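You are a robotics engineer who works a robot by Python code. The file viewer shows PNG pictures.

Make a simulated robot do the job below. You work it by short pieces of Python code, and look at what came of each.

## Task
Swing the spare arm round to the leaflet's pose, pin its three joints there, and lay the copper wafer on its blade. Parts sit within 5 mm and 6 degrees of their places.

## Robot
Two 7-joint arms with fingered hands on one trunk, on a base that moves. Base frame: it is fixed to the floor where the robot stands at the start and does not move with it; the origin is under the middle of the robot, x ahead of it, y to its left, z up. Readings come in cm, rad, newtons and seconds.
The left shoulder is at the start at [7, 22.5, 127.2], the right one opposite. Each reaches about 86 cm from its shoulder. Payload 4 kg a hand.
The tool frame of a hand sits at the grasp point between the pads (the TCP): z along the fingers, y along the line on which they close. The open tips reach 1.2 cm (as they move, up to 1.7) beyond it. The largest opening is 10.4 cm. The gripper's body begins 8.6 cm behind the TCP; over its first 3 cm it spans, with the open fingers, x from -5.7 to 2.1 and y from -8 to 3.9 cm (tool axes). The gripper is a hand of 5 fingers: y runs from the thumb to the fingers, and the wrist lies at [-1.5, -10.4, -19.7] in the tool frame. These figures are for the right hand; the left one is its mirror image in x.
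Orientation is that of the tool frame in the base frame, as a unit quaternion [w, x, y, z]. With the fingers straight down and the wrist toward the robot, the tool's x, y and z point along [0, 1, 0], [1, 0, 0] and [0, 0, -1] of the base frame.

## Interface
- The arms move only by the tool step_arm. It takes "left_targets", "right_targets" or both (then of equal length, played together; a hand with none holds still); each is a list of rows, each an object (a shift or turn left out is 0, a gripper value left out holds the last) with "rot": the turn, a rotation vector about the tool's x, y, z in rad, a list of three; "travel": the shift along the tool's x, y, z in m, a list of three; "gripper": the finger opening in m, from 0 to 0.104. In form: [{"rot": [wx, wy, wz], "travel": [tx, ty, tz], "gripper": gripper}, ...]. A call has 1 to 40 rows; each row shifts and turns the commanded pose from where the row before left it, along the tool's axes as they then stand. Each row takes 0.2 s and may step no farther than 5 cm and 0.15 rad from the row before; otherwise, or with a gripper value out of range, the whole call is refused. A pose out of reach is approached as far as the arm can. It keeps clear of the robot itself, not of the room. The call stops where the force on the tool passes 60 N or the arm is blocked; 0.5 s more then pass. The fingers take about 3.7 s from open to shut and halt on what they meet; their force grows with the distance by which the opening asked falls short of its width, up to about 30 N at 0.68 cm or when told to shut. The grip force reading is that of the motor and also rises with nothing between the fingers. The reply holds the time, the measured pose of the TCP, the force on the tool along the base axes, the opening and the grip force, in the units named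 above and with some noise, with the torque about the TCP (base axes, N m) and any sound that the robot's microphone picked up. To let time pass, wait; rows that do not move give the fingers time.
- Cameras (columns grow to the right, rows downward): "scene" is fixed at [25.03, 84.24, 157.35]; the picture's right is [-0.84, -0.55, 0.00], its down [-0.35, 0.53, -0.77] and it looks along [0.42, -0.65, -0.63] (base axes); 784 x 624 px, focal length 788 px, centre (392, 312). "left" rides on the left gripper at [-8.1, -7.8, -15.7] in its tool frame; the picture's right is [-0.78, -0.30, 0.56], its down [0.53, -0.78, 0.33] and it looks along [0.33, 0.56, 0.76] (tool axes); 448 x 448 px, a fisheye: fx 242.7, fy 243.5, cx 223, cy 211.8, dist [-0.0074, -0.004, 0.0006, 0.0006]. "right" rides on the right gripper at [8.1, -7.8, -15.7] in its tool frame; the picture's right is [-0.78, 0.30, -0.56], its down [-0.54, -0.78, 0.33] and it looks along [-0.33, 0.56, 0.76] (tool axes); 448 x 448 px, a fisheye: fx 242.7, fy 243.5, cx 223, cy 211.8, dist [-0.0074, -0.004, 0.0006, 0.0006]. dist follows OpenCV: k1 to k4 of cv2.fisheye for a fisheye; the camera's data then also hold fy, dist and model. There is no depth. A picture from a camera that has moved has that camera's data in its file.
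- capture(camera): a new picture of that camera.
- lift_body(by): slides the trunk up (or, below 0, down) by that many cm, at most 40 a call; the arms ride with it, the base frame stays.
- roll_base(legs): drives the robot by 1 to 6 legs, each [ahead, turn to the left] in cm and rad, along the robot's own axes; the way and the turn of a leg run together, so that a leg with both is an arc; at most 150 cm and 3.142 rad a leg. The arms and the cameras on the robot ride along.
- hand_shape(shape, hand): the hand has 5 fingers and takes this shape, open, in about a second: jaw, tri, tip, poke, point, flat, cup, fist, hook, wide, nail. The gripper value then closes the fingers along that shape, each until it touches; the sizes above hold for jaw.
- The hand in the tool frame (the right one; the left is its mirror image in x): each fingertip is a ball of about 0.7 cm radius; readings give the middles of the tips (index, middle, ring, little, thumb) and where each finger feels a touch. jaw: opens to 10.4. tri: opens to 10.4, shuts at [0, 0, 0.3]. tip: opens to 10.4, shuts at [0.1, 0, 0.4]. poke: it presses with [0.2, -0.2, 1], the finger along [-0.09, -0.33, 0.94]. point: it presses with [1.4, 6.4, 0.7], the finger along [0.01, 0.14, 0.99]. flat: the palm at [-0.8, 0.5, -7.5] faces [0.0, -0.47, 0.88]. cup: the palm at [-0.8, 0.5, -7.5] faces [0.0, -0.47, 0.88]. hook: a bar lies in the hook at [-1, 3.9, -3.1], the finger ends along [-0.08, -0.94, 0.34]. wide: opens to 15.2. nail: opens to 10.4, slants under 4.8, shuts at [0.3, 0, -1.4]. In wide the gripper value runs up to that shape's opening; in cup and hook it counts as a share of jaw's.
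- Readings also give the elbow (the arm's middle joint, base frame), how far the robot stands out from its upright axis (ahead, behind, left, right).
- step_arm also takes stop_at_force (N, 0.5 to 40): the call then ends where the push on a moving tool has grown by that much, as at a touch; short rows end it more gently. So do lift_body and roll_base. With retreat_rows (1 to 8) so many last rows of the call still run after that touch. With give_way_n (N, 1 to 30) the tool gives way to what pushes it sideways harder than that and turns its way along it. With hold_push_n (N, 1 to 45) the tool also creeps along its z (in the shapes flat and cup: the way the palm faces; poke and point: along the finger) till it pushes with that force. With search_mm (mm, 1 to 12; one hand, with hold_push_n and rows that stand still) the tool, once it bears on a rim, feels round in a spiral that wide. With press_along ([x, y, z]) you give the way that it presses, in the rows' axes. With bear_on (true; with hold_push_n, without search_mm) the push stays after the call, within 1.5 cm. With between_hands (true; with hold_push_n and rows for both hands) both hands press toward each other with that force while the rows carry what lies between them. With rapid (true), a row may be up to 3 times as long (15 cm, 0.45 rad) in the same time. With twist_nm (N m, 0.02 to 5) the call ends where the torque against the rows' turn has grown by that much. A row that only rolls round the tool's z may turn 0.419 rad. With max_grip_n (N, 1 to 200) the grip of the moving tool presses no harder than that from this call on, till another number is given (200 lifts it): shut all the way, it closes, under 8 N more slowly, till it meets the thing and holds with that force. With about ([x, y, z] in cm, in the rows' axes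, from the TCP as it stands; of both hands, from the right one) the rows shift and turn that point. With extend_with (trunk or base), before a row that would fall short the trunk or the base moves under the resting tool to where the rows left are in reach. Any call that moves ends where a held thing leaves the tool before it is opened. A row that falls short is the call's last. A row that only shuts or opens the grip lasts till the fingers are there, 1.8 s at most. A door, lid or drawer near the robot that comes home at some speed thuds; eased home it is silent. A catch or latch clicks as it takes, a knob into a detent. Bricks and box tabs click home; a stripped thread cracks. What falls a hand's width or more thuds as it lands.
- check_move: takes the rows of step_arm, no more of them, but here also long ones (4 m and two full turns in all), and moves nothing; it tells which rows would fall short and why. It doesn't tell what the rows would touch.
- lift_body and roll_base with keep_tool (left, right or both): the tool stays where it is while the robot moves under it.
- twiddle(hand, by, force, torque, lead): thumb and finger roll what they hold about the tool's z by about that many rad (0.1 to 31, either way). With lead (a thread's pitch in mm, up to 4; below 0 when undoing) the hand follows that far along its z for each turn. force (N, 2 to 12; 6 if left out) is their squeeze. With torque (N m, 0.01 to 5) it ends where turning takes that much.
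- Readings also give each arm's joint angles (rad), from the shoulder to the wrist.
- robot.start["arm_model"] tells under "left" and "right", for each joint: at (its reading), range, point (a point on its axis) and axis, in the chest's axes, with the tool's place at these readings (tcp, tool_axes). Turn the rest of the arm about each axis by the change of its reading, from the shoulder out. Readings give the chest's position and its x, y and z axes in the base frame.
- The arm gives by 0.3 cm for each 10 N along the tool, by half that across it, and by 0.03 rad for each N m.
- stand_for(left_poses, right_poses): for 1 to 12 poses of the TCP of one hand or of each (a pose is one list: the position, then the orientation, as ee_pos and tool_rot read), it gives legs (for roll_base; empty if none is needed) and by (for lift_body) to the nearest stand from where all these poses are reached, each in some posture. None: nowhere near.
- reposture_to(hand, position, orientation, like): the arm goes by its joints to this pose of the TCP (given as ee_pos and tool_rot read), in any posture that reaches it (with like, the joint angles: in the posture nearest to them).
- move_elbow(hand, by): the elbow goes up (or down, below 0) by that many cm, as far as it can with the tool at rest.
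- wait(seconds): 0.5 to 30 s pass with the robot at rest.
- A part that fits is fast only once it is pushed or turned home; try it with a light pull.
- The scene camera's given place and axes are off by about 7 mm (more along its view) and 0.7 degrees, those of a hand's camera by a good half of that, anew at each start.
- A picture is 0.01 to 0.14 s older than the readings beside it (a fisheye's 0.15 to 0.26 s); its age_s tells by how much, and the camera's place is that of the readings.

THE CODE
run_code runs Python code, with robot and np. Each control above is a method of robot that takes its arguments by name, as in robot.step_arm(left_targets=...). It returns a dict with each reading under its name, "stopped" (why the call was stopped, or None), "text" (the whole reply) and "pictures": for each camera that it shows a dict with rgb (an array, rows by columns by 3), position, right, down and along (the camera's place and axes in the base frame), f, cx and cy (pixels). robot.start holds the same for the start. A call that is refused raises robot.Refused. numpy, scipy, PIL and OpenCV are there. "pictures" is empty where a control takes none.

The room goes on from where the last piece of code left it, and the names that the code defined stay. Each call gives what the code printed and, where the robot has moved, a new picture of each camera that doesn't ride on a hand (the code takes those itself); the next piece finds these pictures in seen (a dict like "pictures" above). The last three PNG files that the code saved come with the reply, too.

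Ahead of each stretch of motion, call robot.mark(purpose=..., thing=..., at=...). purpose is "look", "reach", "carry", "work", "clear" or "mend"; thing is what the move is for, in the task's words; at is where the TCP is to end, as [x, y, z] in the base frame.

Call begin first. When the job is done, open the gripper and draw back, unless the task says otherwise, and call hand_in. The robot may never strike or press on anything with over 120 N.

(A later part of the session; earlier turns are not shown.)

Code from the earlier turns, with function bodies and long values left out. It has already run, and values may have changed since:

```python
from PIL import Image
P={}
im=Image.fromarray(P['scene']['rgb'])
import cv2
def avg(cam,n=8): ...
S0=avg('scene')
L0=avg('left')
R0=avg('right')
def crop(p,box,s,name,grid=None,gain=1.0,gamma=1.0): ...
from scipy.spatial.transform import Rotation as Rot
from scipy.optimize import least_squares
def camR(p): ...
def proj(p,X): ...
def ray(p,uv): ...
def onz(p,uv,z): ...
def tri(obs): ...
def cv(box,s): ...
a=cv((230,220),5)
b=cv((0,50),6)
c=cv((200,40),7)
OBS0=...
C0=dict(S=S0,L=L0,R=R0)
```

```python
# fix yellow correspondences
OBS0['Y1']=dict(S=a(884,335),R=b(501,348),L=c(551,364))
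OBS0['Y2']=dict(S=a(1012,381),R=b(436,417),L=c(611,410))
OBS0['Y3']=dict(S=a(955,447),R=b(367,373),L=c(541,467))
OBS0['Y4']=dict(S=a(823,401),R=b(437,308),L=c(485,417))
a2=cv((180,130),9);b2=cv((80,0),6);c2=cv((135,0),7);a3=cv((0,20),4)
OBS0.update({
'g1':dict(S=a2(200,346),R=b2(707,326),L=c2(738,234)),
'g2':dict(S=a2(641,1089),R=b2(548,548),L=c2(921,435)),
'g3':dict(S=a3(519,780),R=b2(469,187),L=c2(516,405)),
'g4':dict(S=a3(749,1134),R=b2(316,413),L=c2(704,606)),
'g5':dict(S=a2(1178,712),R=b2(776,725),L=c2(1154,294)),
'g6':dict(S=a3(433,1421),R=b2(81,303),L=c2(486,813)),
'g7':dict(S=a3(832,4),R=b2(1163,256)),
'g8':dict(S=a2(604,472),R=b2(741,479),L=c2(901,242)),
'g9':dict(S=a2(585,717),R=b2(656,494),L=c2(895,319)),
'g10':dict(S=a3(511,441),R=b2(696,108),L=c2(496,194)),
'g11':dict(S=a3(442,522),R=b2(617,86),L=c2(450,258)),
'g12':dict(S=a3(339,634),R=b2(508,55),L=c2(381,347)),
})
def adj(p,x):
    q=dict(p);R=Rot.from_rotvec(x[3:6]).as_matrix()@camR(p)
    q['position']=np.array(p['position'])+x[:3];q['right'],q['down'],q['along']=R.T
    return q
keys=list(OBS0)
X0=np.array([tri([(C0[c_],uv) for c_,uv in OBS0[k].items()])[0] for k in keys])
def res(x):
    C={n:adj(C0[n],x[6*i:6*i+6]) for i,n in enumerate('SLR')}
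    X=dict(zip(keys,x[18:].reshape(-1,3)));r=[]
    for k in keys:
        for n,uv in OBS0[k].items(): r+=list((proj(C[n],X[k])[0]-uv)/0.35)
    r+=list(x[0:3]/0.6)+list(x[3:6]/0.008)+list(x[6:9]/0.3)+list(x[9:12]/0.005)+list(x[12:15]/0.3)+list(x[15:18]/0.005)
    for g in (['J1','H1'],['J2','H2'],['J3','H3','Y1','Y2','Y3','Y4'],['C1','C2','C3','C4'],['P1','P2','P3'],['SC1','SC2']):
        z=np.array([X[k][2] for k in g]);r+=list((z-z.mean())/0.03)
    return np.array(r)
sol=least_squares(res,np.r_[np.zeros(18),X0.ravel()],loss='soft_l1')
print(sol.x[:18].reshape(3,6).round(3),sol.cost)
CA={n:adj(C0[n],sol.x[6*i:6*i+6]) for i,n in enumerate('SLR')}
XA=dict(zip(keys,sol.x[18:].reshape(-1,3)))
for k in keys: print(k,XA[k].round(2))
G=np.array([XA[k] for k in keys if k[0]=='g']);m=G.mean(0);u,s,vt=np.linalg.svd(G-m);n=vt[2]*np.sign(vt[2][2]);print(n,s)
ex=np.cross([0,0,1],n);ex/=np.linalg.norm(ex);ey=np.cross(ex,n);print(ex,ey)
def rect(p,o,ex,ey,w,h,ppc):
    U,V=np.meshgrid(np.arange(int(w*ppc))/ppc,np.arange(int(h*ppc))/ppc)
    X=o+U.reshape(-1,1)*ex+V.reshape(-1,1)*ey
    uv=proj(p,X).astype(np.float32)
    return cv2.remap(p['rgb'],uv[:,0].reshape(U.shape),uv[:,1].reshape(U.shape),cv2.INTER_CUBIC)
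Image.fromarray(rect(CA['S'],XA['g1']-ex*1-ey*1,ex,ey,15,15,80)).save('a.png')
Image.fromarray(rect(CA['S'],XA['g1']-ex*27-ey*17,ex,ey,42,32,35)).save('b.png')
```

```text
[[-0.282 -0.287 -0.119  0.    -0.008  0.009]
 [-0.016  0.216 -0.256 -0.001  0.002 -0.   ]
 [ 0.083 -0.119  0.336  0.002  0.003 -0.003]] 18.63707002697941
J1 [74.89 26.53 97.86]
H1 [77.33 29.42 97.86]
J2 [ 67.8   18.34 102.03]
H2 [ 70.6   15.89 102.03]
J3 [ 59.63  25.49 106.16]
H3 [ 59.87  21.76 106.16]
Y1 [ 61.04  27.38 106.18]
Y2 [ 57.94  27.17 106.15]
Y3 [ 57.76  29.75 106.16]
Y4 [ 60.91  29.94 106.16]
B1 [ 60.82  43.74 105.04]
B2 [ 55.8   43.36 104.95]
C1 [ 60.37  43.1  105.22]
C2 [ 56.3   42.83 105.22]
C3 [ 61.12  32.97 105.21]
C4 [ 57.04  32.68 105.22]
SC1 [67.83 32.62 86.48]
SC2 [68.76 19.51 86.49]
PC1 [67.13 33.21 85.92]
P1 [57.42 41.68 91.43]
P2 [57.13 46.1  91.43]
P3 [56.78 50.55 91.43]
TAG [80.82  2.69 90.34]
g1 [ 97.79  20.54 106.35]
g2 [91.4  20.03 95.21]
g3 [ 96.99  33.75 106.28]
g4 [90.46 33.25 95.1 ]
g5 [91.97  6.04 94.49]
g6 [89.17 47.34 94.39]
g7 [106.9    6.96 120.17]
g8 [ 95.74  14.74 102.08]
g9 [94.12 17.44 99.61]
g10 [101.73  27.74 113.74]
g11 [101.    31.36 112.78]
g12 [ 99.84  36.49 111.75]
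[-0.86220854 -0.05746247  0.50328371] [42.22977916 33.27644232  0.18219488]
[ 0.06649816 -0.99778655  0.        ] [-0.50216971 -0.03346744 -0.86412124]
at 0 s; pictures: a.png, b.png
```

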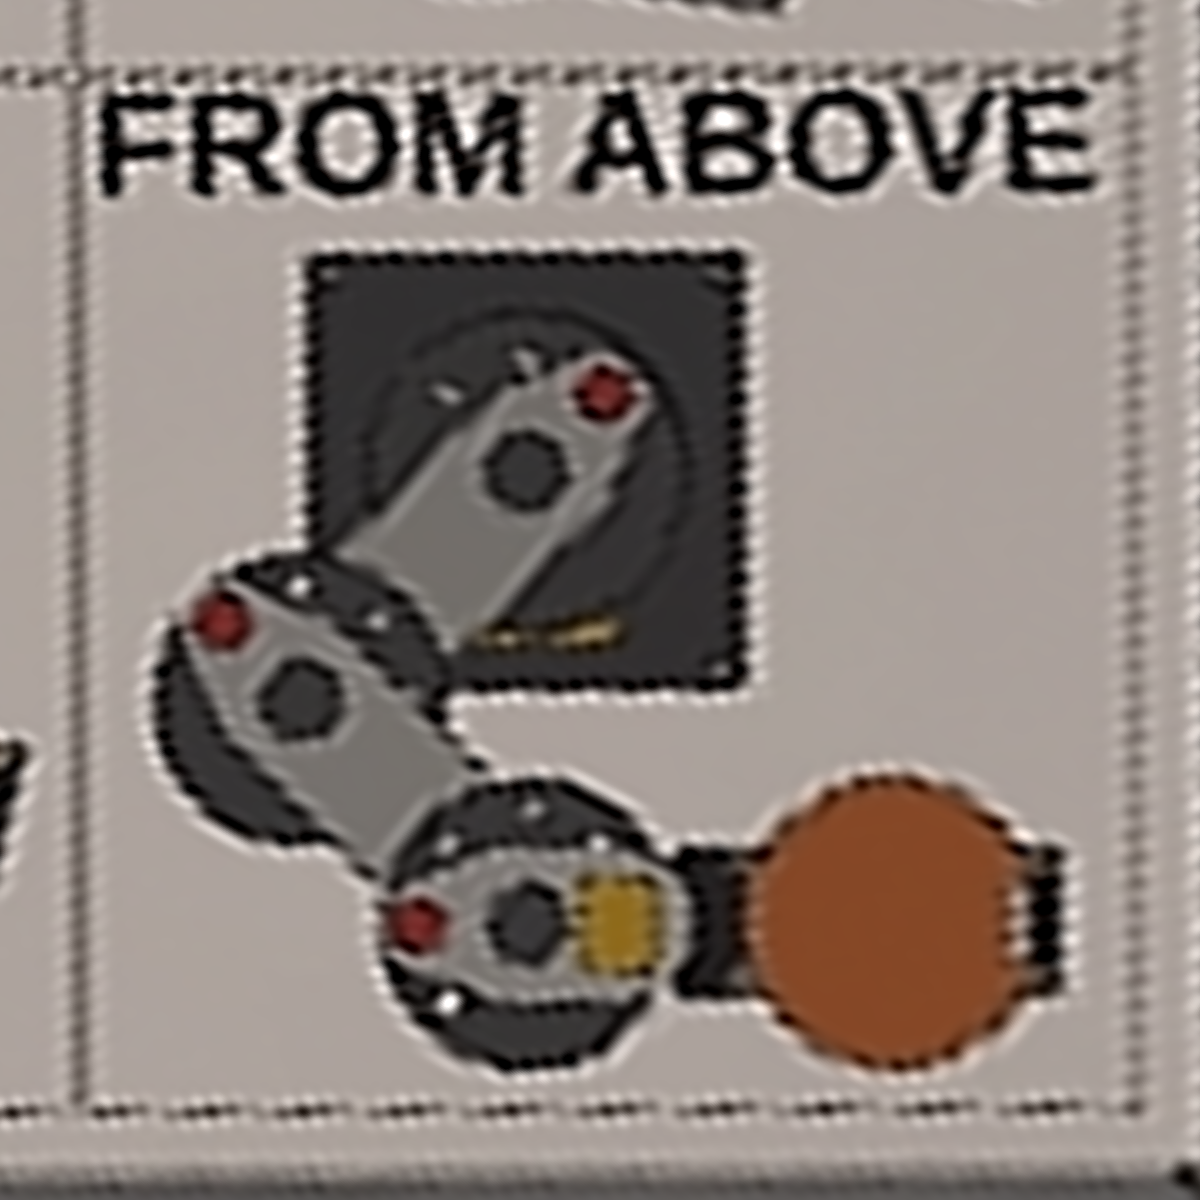

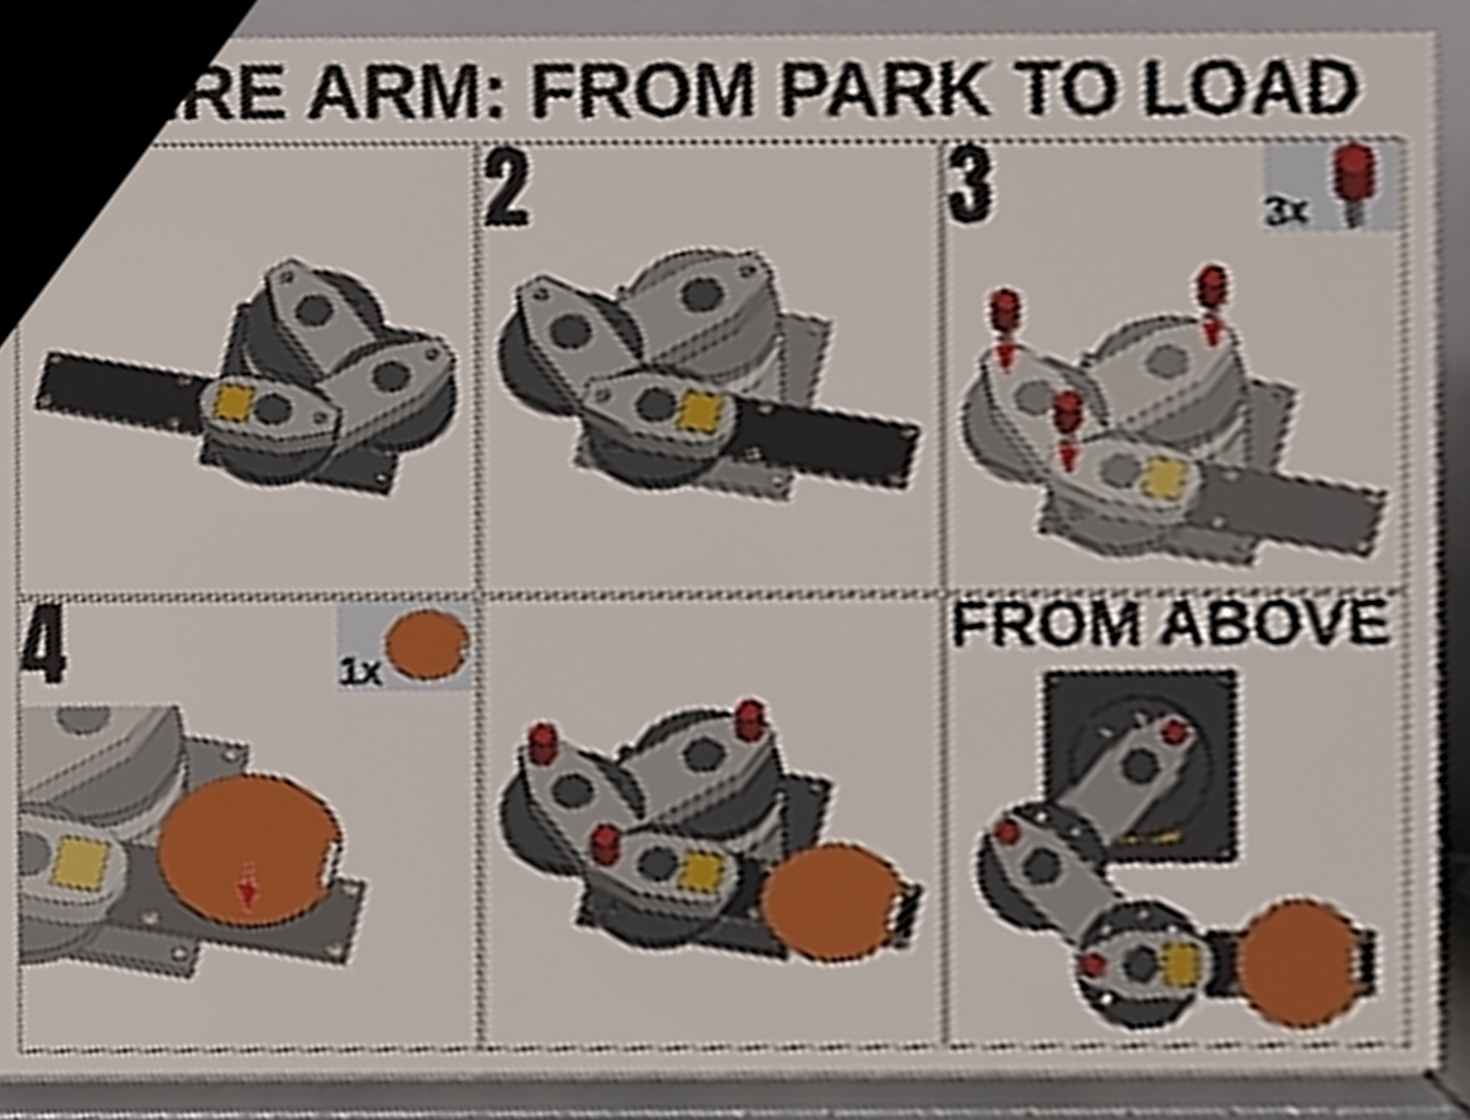

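```python
def Rq(q): return Rot.from_quat([q[1],q[2],q[3],q[0]]).as_matrix()
def tips(r,h): return np.array(r[h+'_ee_pos'])+np.array(r[h+'_fingertips'])@Rq(r[h+'_tool_rot']).T
def overlay(p,box,s,name,pts=(),lines=(),gamma=0.7,grid=None,gain=1.0):
    im=crop(p,box,s,name,grid,gamma=gamma,gain=gain)
    f=lambda X:((proj(p,X)-np.array(box[:2])+0.5)*s-0.5)
    for X in pts:
        u=f(X)[0];cv2.drawMarker(im,(int(round(u[0])),int(round(u[1]))),(0,255,0),cv2.MARKER_CROSS,9,1)
    for L in lines:
        cv2.polylines(im,[np.round(f(L)*16).astype(np.int32)],False,(0,255,255),1,cv2.LINE_AA,4)
    Image.fromarray(im).save(name);return im
def circ(c,r,z=None,n=60):
    t=np.linspace(0,2*np.pi,n+1);return np.c_[c[0]+r*np.cos(t),c[1]+r*np.sin(t),np.full(n+1,c[2] if z is None else z)]
def ball(p,c,r=0.7):
    d=c-np.array(p['position']);d/=np.linalg.norm(d);e=np.cross(d,[0,0,1]);e/=np.linalg.norm(e);g=np.cross(d,e);t=np.linspace(0,2*np.pi,31)
    return c+r*(np.outer(np.cos(t),e)+np.outer(np.sin(t),g))
st=robot.start
T=np.r_[tips(st,'left'),tips(st,'right')]
overlay(CA['S'],(570,0,784,400),4,'a.png',T,[ball(CA['S'],t) for t in T])
crop(S0,(270,455,400,610),8,'b.png',20,gamma=0.6)
i1=crop(R0,(155,125,215,180),12,'c.png',10);i2=crop(L0,(295,45,355,100),12,'c.png',10)
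Image.fromarray(np.hstack([i1,i2])).save('c.png')
print(onz(CA['S'],[(365,623),(664,150),(460,104)],85.5))
```

```text
[[ 49.78243019  52.04081659  85.5       ]
 [ 57.80354355 -59.16044647  85.5       ]
 [101.15701849 -56.02591849  85.5       ]]
at 0 s; pictures: a.png, b.png, c.png
```

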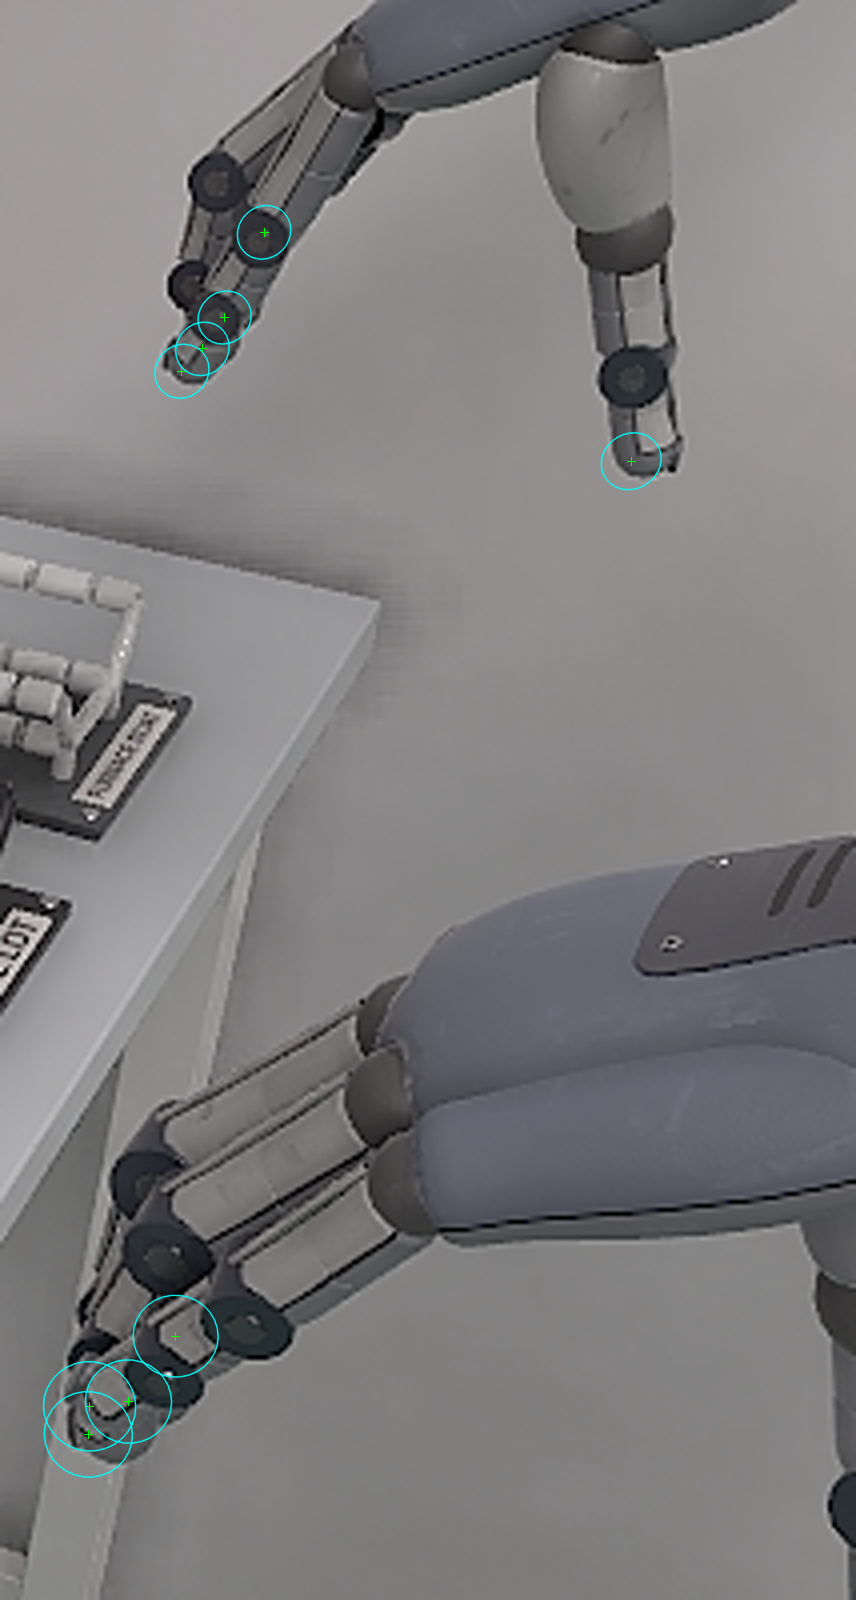

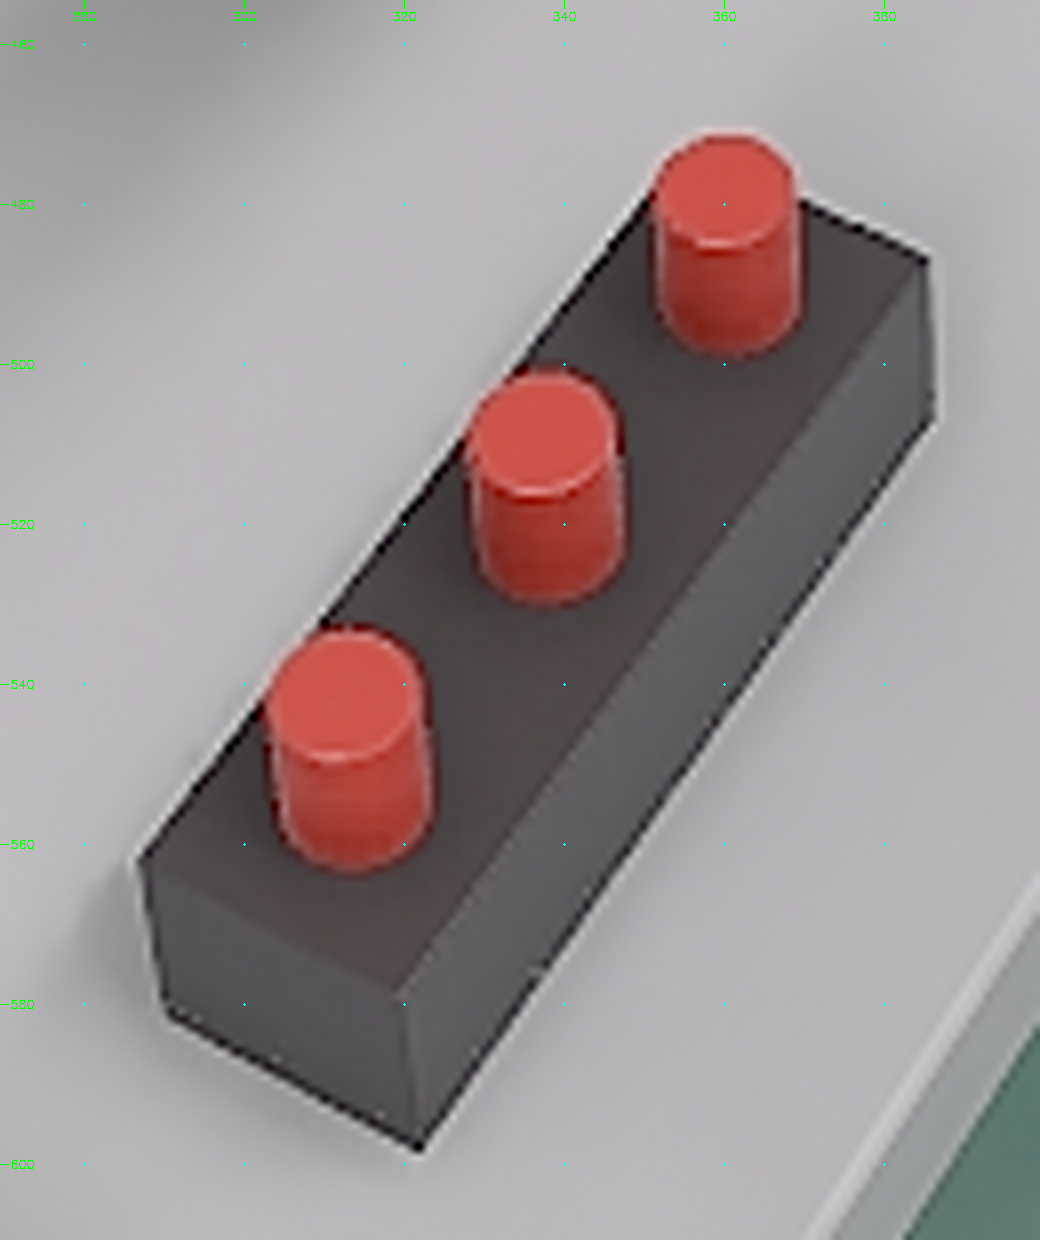

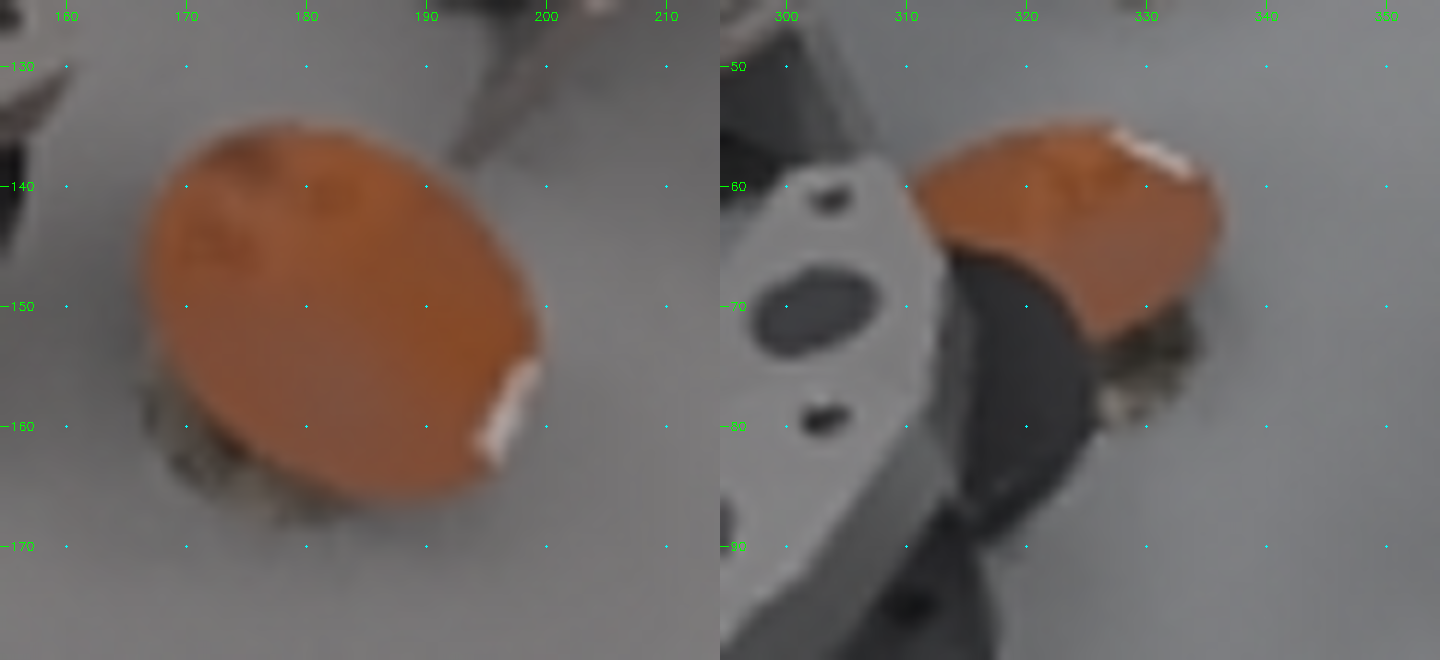

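```python
def top(p,c,z,half=10,ppc=30,gamma=0.7,lines=(),pts=(),grid=2):
    # up = +x, right = -y
    o=np.array([c[0]+half,c[1]+half,z])
    im=rect(p,o,np.array([0,-1.,0]),np.array([-1.,0,0]),2*half,2*half,ppc)
    im=np.ascontiguousarray((255*(im/255.)**gamma).astype(np.uint8))
    f=lambda X:np.c_[(o[1]-np.atleast_2d(X)[:,1])*ppc,(o[0]-np.atleast_2d(X)[:,0])*ppc]
    if grid:
      for x in range(int(np.ceil((c[0]-half)/grid))*grid,int(c[0]+half)+1,grid):
        cv2.putText(im,str(x),(2,int((o[0]-x)*ppc)+4),0,0.4,(0,255,0),1)
        for y in range(int(np.ceil((c[1]-half)/grid))*grid,int(c[1]+half)+1,grid):
            cv2.circle(im,(int(round((o[1]-y)*ppc)),int(round((o[0]-x)*ppc))),1,(0,255,255),-1)
            cv2.putText(im,str(y),(int((o[1]-y)*ppc)-8,12),0,0.4,(0,255,0),1)
    for L in lines: cv2.polylines(im,[np.round(f(np.array(L))*16).astype(np.int32)],False,(0,255,255),1,cv2.LINE_AA,4)
    for X in pts:
        u=f(np.array(X))[0];cv2.drawMarker(im,(int(round(u[0])),int(round(u[1]))),(0,255,0),cv2.MARKER_CROSS,9,1)
    return im
def save(ims,name):
    if isinstance(ims[0],list): im=np.vstack([np.hstack(r) for r in ims])
    else: im=np.hstack(ims)
    Image.fromarray(im).save(name)
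save([[top(CA['S'],XA['J1'],XA['J1'][2]),top(CA['R'],XA['J2'],XA['J2'][2])],[top(CA['S'],XA['J3'],XA['J3'][2]),top(CA['S'],XA['J2'],XA['J2'][2]-1.9)]],'a.png')
save([top(CA[k],(78,7),90.5,8,28) for k in 'SLR'],'b.png')
D=np.deg2rad
def Rdown(yaw):
    y=np.array([np.cos(D(yaw)),np.sin(D(yaw)),0]);z=np.array([0,0,-1.]);return np.c_[np.cross(y,z),y,z]
def quat(R):
    q=Rot.from_matrix(R).as_quat();return [q[3],q[0],q[1],q[2]]
def pose(p,yaw): return [float(v) for v in list(p)+quat(Rdown(yaw))]
LP=[pose((66.5,19.5,102),-131),pose((64,26,102),-86),pose((65.5,32.3,102),-41),pose((59.6,25.5,106),-86),pose((59.6,25.5,106),4),pose((57,50.5,91),0),pose((77.8,24,100),0),pose((69.2,36.5,104),0)]
RP=[pose((78,7,90),40),pose((60.5,13,105),4)]
print(robot.stand_for(left_poses=LP))
print(robot.stand_for(left_poses=LP,right_poses=RP))
print(robot.stand_for(left_poses=LP+RP))
```

```text
{'stopped': None, 'text': 'legs: [[15.0, 0.0]]\nby: 0.0', 'legs': [[15.0, 0.0]], 'by': 0.0, 'pictures': {}}
{'stopped': None, 'text': 'legs: [[0.0, -0.321], [23.72, 0.0], [0.0, 0.321]]\nby: -10.0', 'legs': [[0.0, -0.321], [23.72, 0.0], [0.0, 0.321]], 'by': -10.0, 'pictures': {}}
{'stopped': None, 'text': 'legs: [[0.0, -0.464], [16.77, 0.0], [0.0, 0.464]]\nby: 0.0', 'legs': [[0.0, -0.464], [16.77, 0.0], [0.0, 0.464]], 'by': 0.0, 'pictures': {}}
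at 0 s; pictures: scene, a.png, b.png
```

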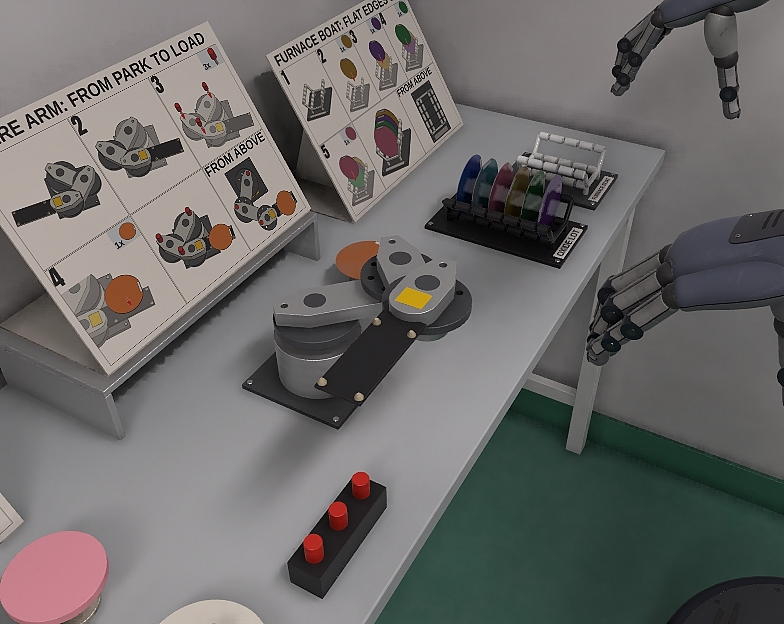

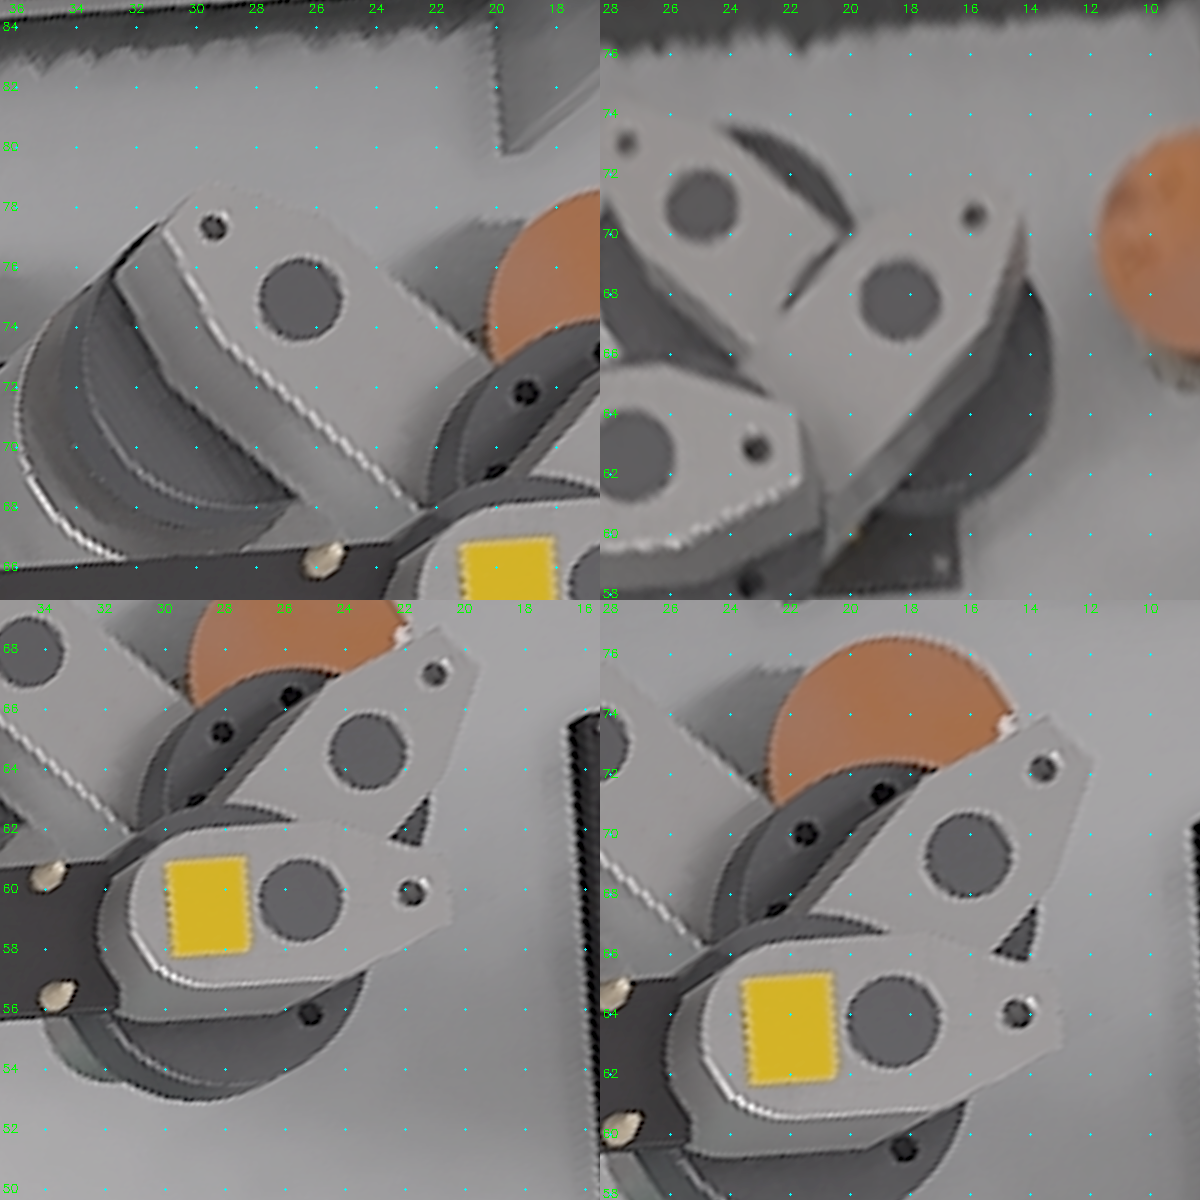

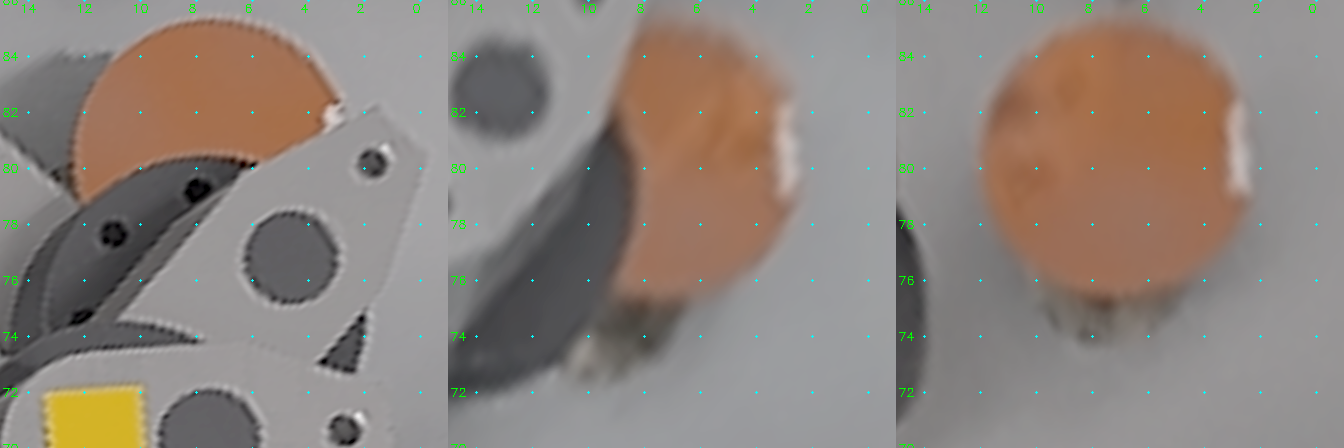

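```python
from scipy.spatial.transform import Slerp
from scipy.interpolate import PchipInterpolator
def dirv(a): return np.array([np.cos(D(a)),np.sin(D(a)),0.])
def ang(v): return np.degrees(np.arctan2(v[1],v[0]))
def rows_from(p,R,poses,grip=None):
    rows=[]
    for i,(q,Q) in enumerate(poses):
        row={'travel':[float(v) for v in R.T@(np.array(q)-p)/100],'rot':[float(v) for v in Rot.from_matrix(R.T@Q).as_rotvec()]}
        if grip is not None:
            g=grip[i] if hasattr(grip,'__len__') else grip
            if g is not None: row['gripper']=float(g)/100
        rows.append(row);p=np.array(q,float);R=Q
    return rows
def cur(r,h): return np.array(r[h+'_ee_pos'],float),Rq(r[h+'_tool_rot'])
def yaw_of(R): return ang(R[:,1])
J1=XA['J1'].copy();LL=10.85
def link2_pose(t,s=3.0,z=102.1):
    a1=229.1-90*t;a2=138.9+90*t
    p=J1+LL*dirv(a1)+s*dirv(a2);p[2]=z
    return p,Rdown(a2+90)
p0,R_0=cur(st,'left')
for bb in (10,13,16):
    sh=np.array([bb,0,0])
    W=[(link2_pose(0)[0]+[0,0,8],link2_pose(0)[1])]+[link2_pose(t) for t in np.linspace(0,1,7)]+[(np.array([59.6,25.5,110]),Rdown(-86)),(np.array([59.6,25.5,106]),Rdown(-86)),(np.array([59.6,25.5,106]),Rdown(4)),(np.array([57,42,110]),Rdown(4)),(np.array([57,42,91]),Rdown(4)),(np.array([77.8,24,100]),Rdown(4)),(np.array([57,50.5,91]),Rdown(4)),(np.array([59.4,29.3,113]),Rdown(4))]
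    print(bb,robot.check_move(left_targets=rows_from(p0,R_0,[(q-sh,Q) for q,Q in W]))['text'])
    p1,R_1=cur(st,'right')
    W=[(np.array([80.3,7.2,100]),Rdown(4)),(np.array([80.3,7.2,90]),Rdown(4)),(np.array([60.5,13,105]),Rdown(4))]
    print(bb,robot.check_move(right_targets=rows_from(p1,R_1,[(q-sh,Q) for q,Q in W]))['text'])
r=robot.capture(camera='left');print(r['text'])
```

```text
10 every row is in reach
left fingertips at the last pose, as now bent (base frame): [[55.3, 29.1, 112.6], [55.3, 30.8, 112.5], [55.3, 32.5, 113.0], [54.9, 34.0, 114.9], [43.6, 28.9, 112.7]]
10 every row is in reach
right fingertips at the last pose, as now bent (base frame): [[56.3, 13.9, 104.8], [56.5, 12.2, 104.7], [56.6, 10.5, 105.1], [56.5, 9.0, 107.0], [44.6, 12.5, 104.9]]
13 every row is in reach
left fingertips at the last pose, as now bent (base frame): [[52.3, 29.1, 112.6], [52.3, 30.8, 112.5], [52.3, 32.5, 112.9], [51.9, 34.0, 114.9], [40.6, 28.9, 112.7]]
13 every row is in reach
right fingertips at the last pose, as now bent (base frame): [[53.3, 13.9, 104.8], [53.5, 12.2, 104.7], [53.6, 10.5, 105.1], [53.5, 9.0, 107.0], [41.6, 12.5, 104.9]]
16 every row is in reach
left fingertips at the last pose, as now bent (base frame): [[49.3, 29.1, 112.6], [49.3, 30.8, 112.5], [49.3, 32.5, 112.9], [48.9, 34.0, 114.9], [37.6, 28.9, 112.7]]
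16 every row is in reach
right fingertips at the last pose, as now bent (base frame): [[50.3, 13.9, 104.8], [50.5, 12.2, 104.7], [50.6, 10.5, 105.1], [50.5, 9.0, 107.0], [38.6, 12.5, 104.9]]
taken
at 0 s; pictures: scene
```

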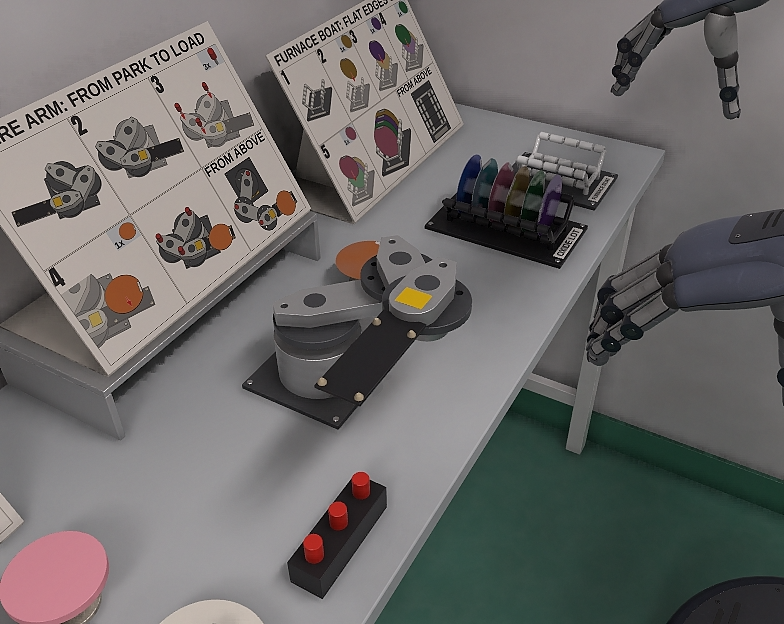

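```python
robot.mark(purpose='reach',thing='spare arm',at=[float(v) for v in link2_pose(0)[0]])
r=robot.roll_base(legs=[[14,0]]);print(r['text']);r1=r
S1=avg('scene');L1=avg('left');R1=avg('right')
crop(L1,(0,0,448,448),2.5,'a.png');crop(R1,(0,0,448,448),2.5,'b.png');
print(L1['position'],R1['position'])
```

```text
time: 1.8
left_ee_pos: [43.48, 42.18, 122.13]
left_tool_rot: [-0.001, 0.708, 0.706, 0.0]
left_wrist_force: [-0.1, -0.5, 0.3]
left_torque: [-0.02, 0.02, -0.01]
left_width: 10.33
left_grip_force: 0.1
left_shape: jaw
left_fingertips: [[-0.63, 5.81, 0.23], [1.13, 5.91, 0.46], [2.8, 6.01, -0.02], [4.28, 5.68, -1.91], [-0.03, -6.02, 0.19]]
left_joint angles: [1.246, 2.239, -0.803, 2.351, 1.92, -1.147, 0.262]
left_elbow: [2.91, 49.18, 134.51]
right_ee_pos: [58.17, 2.85, 122.36]
right_tool_rot: [-0.001, 0.708, 0.707, 0.0]
right_wrist_force: [0.2, 0.0, 0.1]
right_torque: [-0.01, -0.02, -0.01]
right_width: 10.38
right_grip_force: 0.2
right_shape: jaw
right_fingertips: [[0.6, 5.78, 0.35], [-1.17, 5.88, 0.38], [-2.72, 5.9, 0.04], [-4.3, 5.73, -1.87], [0.01, -5.89, 0.22]]
right_joint angles: [1.981, 0.269, -1.471, 1.969, -1.768, 1.691, -1.464]
right_elbow: [50.67, -29.32, 140.29]
trunk travel left (down, up): [-76.7, 17.3]
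robot x, y, heading: [13.67, -0.46, -0.002]
stands out: [51.8, 27.0, 56.6, 35.1]
chest position: [14.14, 0.08, 127.24]
chest axes: [[1.0, -0.0013, -0.0018], [0.0013, 1.0, -0.0002], [0.0018, 0.0002, 1.0]]
[ 35.79  34.18 137.91] [ 50.35  11.1  138.05]
at 2 s; pictures: scene, a.png, b.png
```

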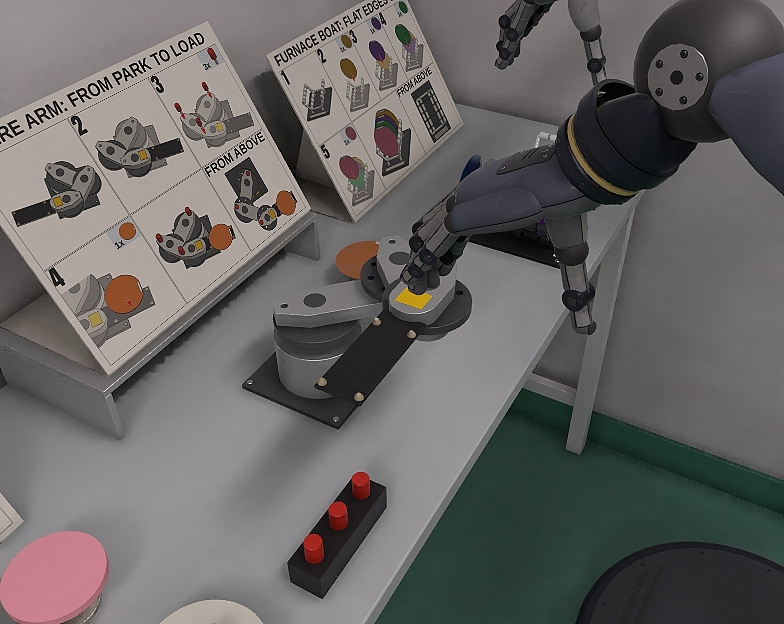

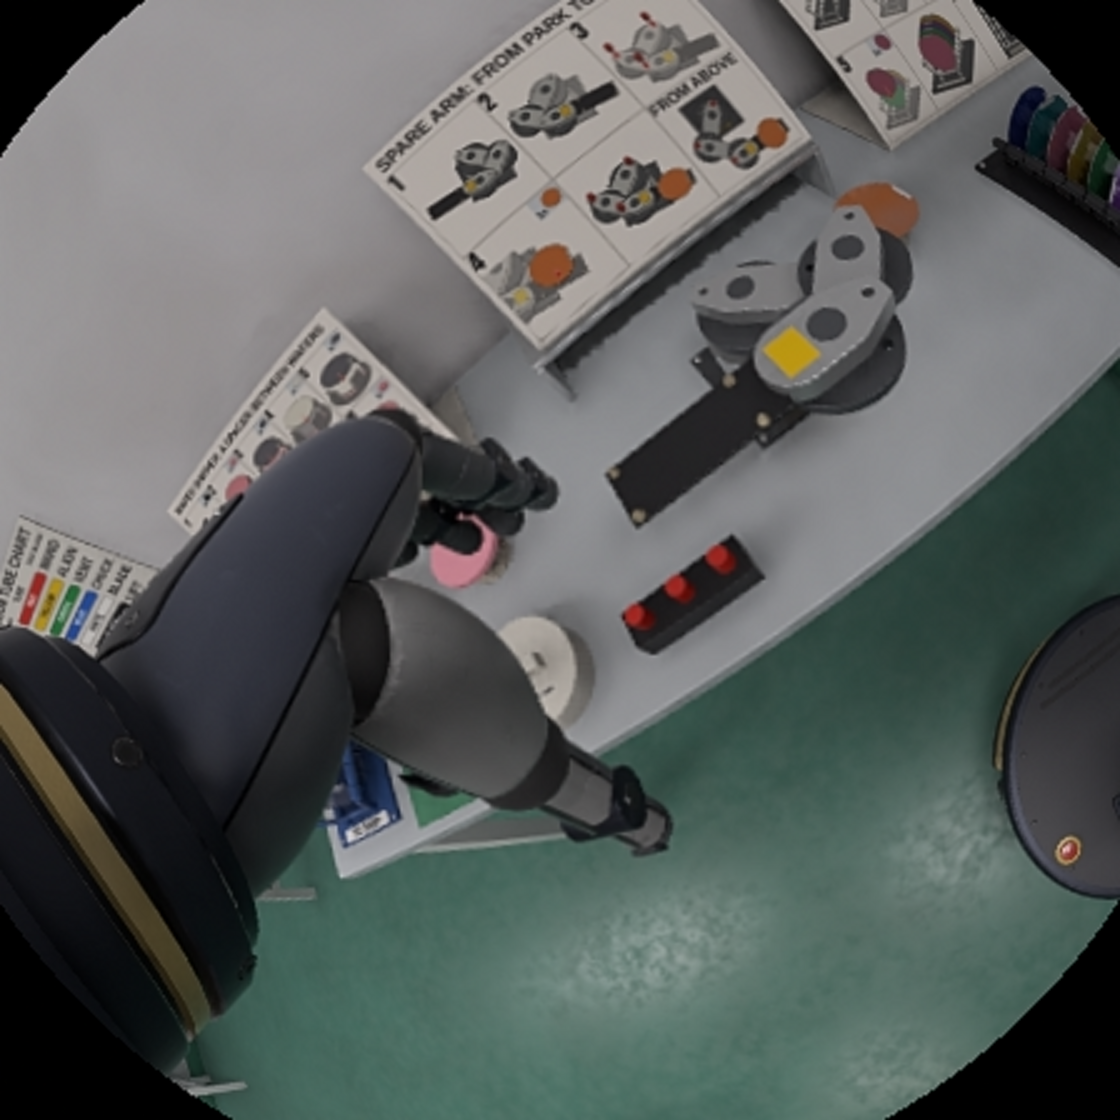

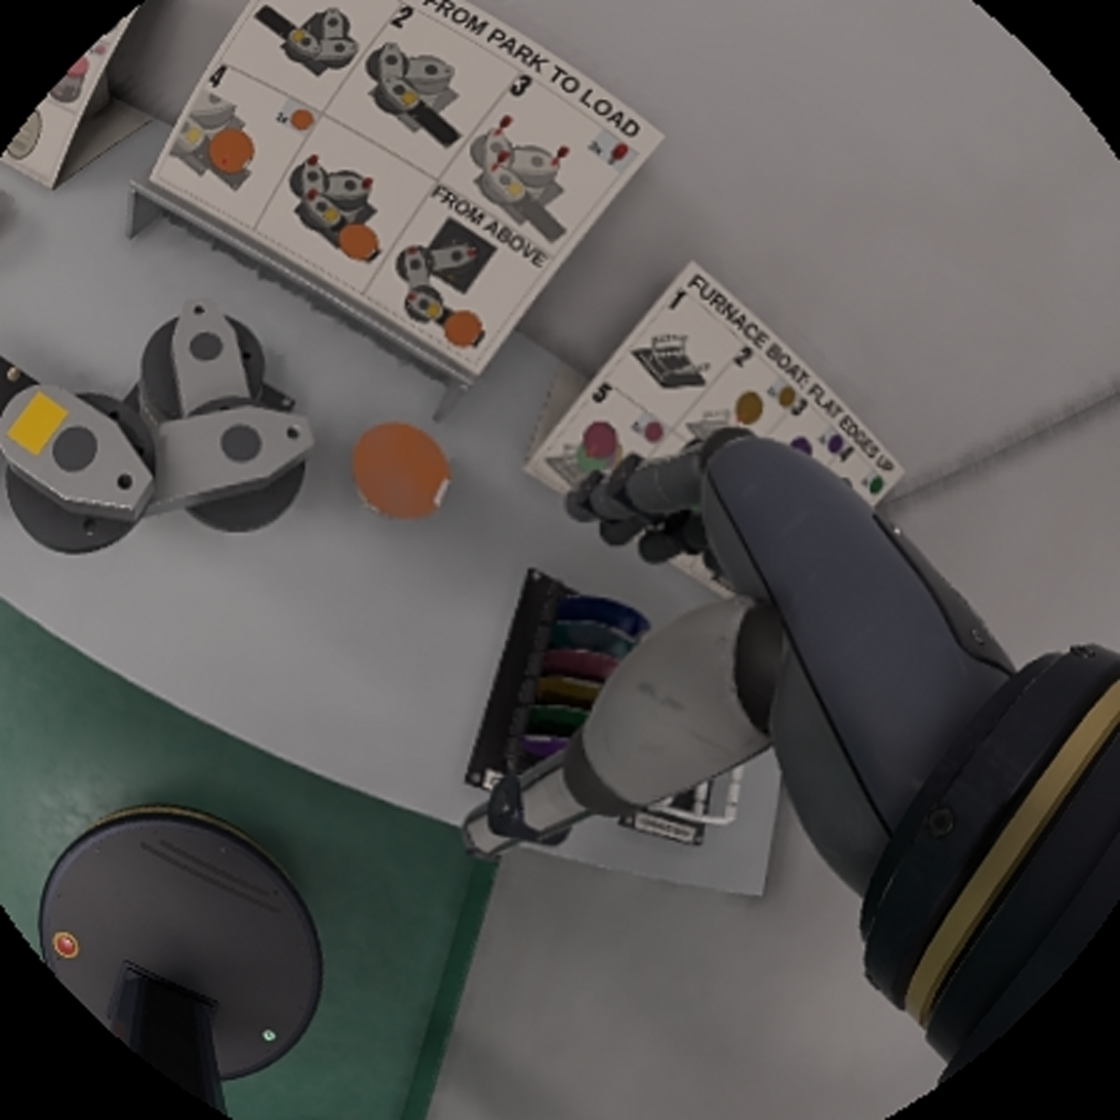

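```python
def avg(cam,n=6):
    acc=0;PP=[]
    for i in range(n):
        p=robot.capture(camera=cam)['pictures'][cam]
        acc=acc+p['rgb'].astype(float);PP.append(np.r_[p['position'],p['right'],p['down'],p['along']])
    PP=np.array(PP);m=PP.mean(0)
    p=dict(p); p['rgb']=np.clip(acc/n,0,255).round().astype(np.uint8)
    p['position'],p['right'],p['down'],p['along']=m[:3],m[3:6],m[6:9],m[9:];p['cam']=cam;p['sd']=PP.std(0)
    return p
L1=avg('left');R1=avg('right');print(L1['sd'].round(4))
for p,n in ((S0,'scene'),(S1,'scene'),(L0,'left'),(R0,'right')): p['cam']=n
def path(W,vmax=3.5,wmax=0.135,nmin=2):
    """smooth path through waypoints [(p,R)], eased; returns poses without the first"""
    P=np.array([w[0] for w in W],float);Rs=Rot.from_matrix([w[1] for w in W])
    d=[max(np.linalg.norm(P[i+1]-P[i])/vmax,(Rs[i].inv()*Rs[i+1]).magnitude()/wmax,1e-3) for i in range(len(W)-1)]
    u=np.r_[0,np.cumsum(d)];f=PchipInterpolator(u,P);sl=Slerp(u,Rs)
    uu=np.linspace(0,u[-1],400);pp=f(uu);rr=sl(uu)
    ds=np.maximum(np.linalg.norm(np.diff(pp,axis=0),axis=1)/vmax,(rr[:-1].inv()*rr[1:]).magnitude()/wmax)+1e-9
    s=np.r_[0,np.cumsum(ds)]
    n=max(nmin,int(np.ceil(s[-1])))
    while True:
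        w=np.minimum(1,np.minimum(np.arange(n)+0.8,np.arange(n)[::-1]+0.8)/2.4)
        if w.sum()>=s[-1]: break
        n+=1
    ui=np.clip(np.interp(np.cumsum(w)/w.sum()*s[-1],s,uu),0,u[-1])
    return [(f(x),sl(x).as_matrix()) for x in ui]
def show(r,h='left'):
    p,R=cur(r,h)
    print('t',r['time'],'stop',r['stopped'],'pos',p,'yaw %.2f'%yaw_of(R),'z',R[:,2].round(3),'F',r[h+'_wrist_force'],'T',r[h+'_torque'],'w',r[h+'_width'],'g',r[h+'_grip_force'])
    for l in r['text'].split('\n'):
        k=l.split(':')[0]
        if k in (h+'_fingertips',h+'_joint angles') or k not in st: print('   ',l)
p0,R_0=cur(r,'left')
pg,Rg=link2_pose(0)
W=[(p0,R_0),(np.array([60,29,119.]),Rdown(-75)),(pg+[0,0,7.5],Rg)]
ps=path(W);rows=rows_from(p0,R_0,ps,7.6)
print(len(rows),robot.check_move(left_targets=rows)['text'])
robot.mark(purpose='reach',thing='spare arm',at=[float(v) for v in pg])
r=robot.step_arm(left_targets=rows);show(r);r2=r
S2=avg('scene');L2=avg('left');R2=avg('right')
crop(L2,(0,0,448,448),2.5,'a.png');crop(R2,(0,0,448,448),2.5,'b.png');
```

```text
[0. 0. 0. 0. 0. 0. 0. 0. 0. 0. 0. 0.]
19 every row is in reach
left fingertips at the last pose, as now bent (base frame): [[61.1, 16.4, 109.4], [62.4, 15.2, 109.3], [63.6, 14.0, 109.7], [64.9, 13.2, 111.6], [69.3, 24.8, 109.5]]
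t 6.0 stop None pos [ 65.42  20.37 109.69] yaw -131.11 z [-0.002  0.001 -1.   ] F [0.5, -0.6, -0.6] T [-0.01, 0.02, 0.02] w 7.68 g 0.0
    left_fingertips: [[-0.6, 4.53, 0.41], [1.06, 4.57, 0.4], [2.63, 4.58, 0.08], [4.28, 4.5, -1.3], [-0.06, -4.54, 0.31]]
    left_joint angles: [1.344, 0.689, -1.115, 1.337, 1.995, -1.862, -1.522]
    left joints allow a turn about the tool's z of: [1.571, -4.538]
at 6 s; pictures: scene, a.png, b.png
```

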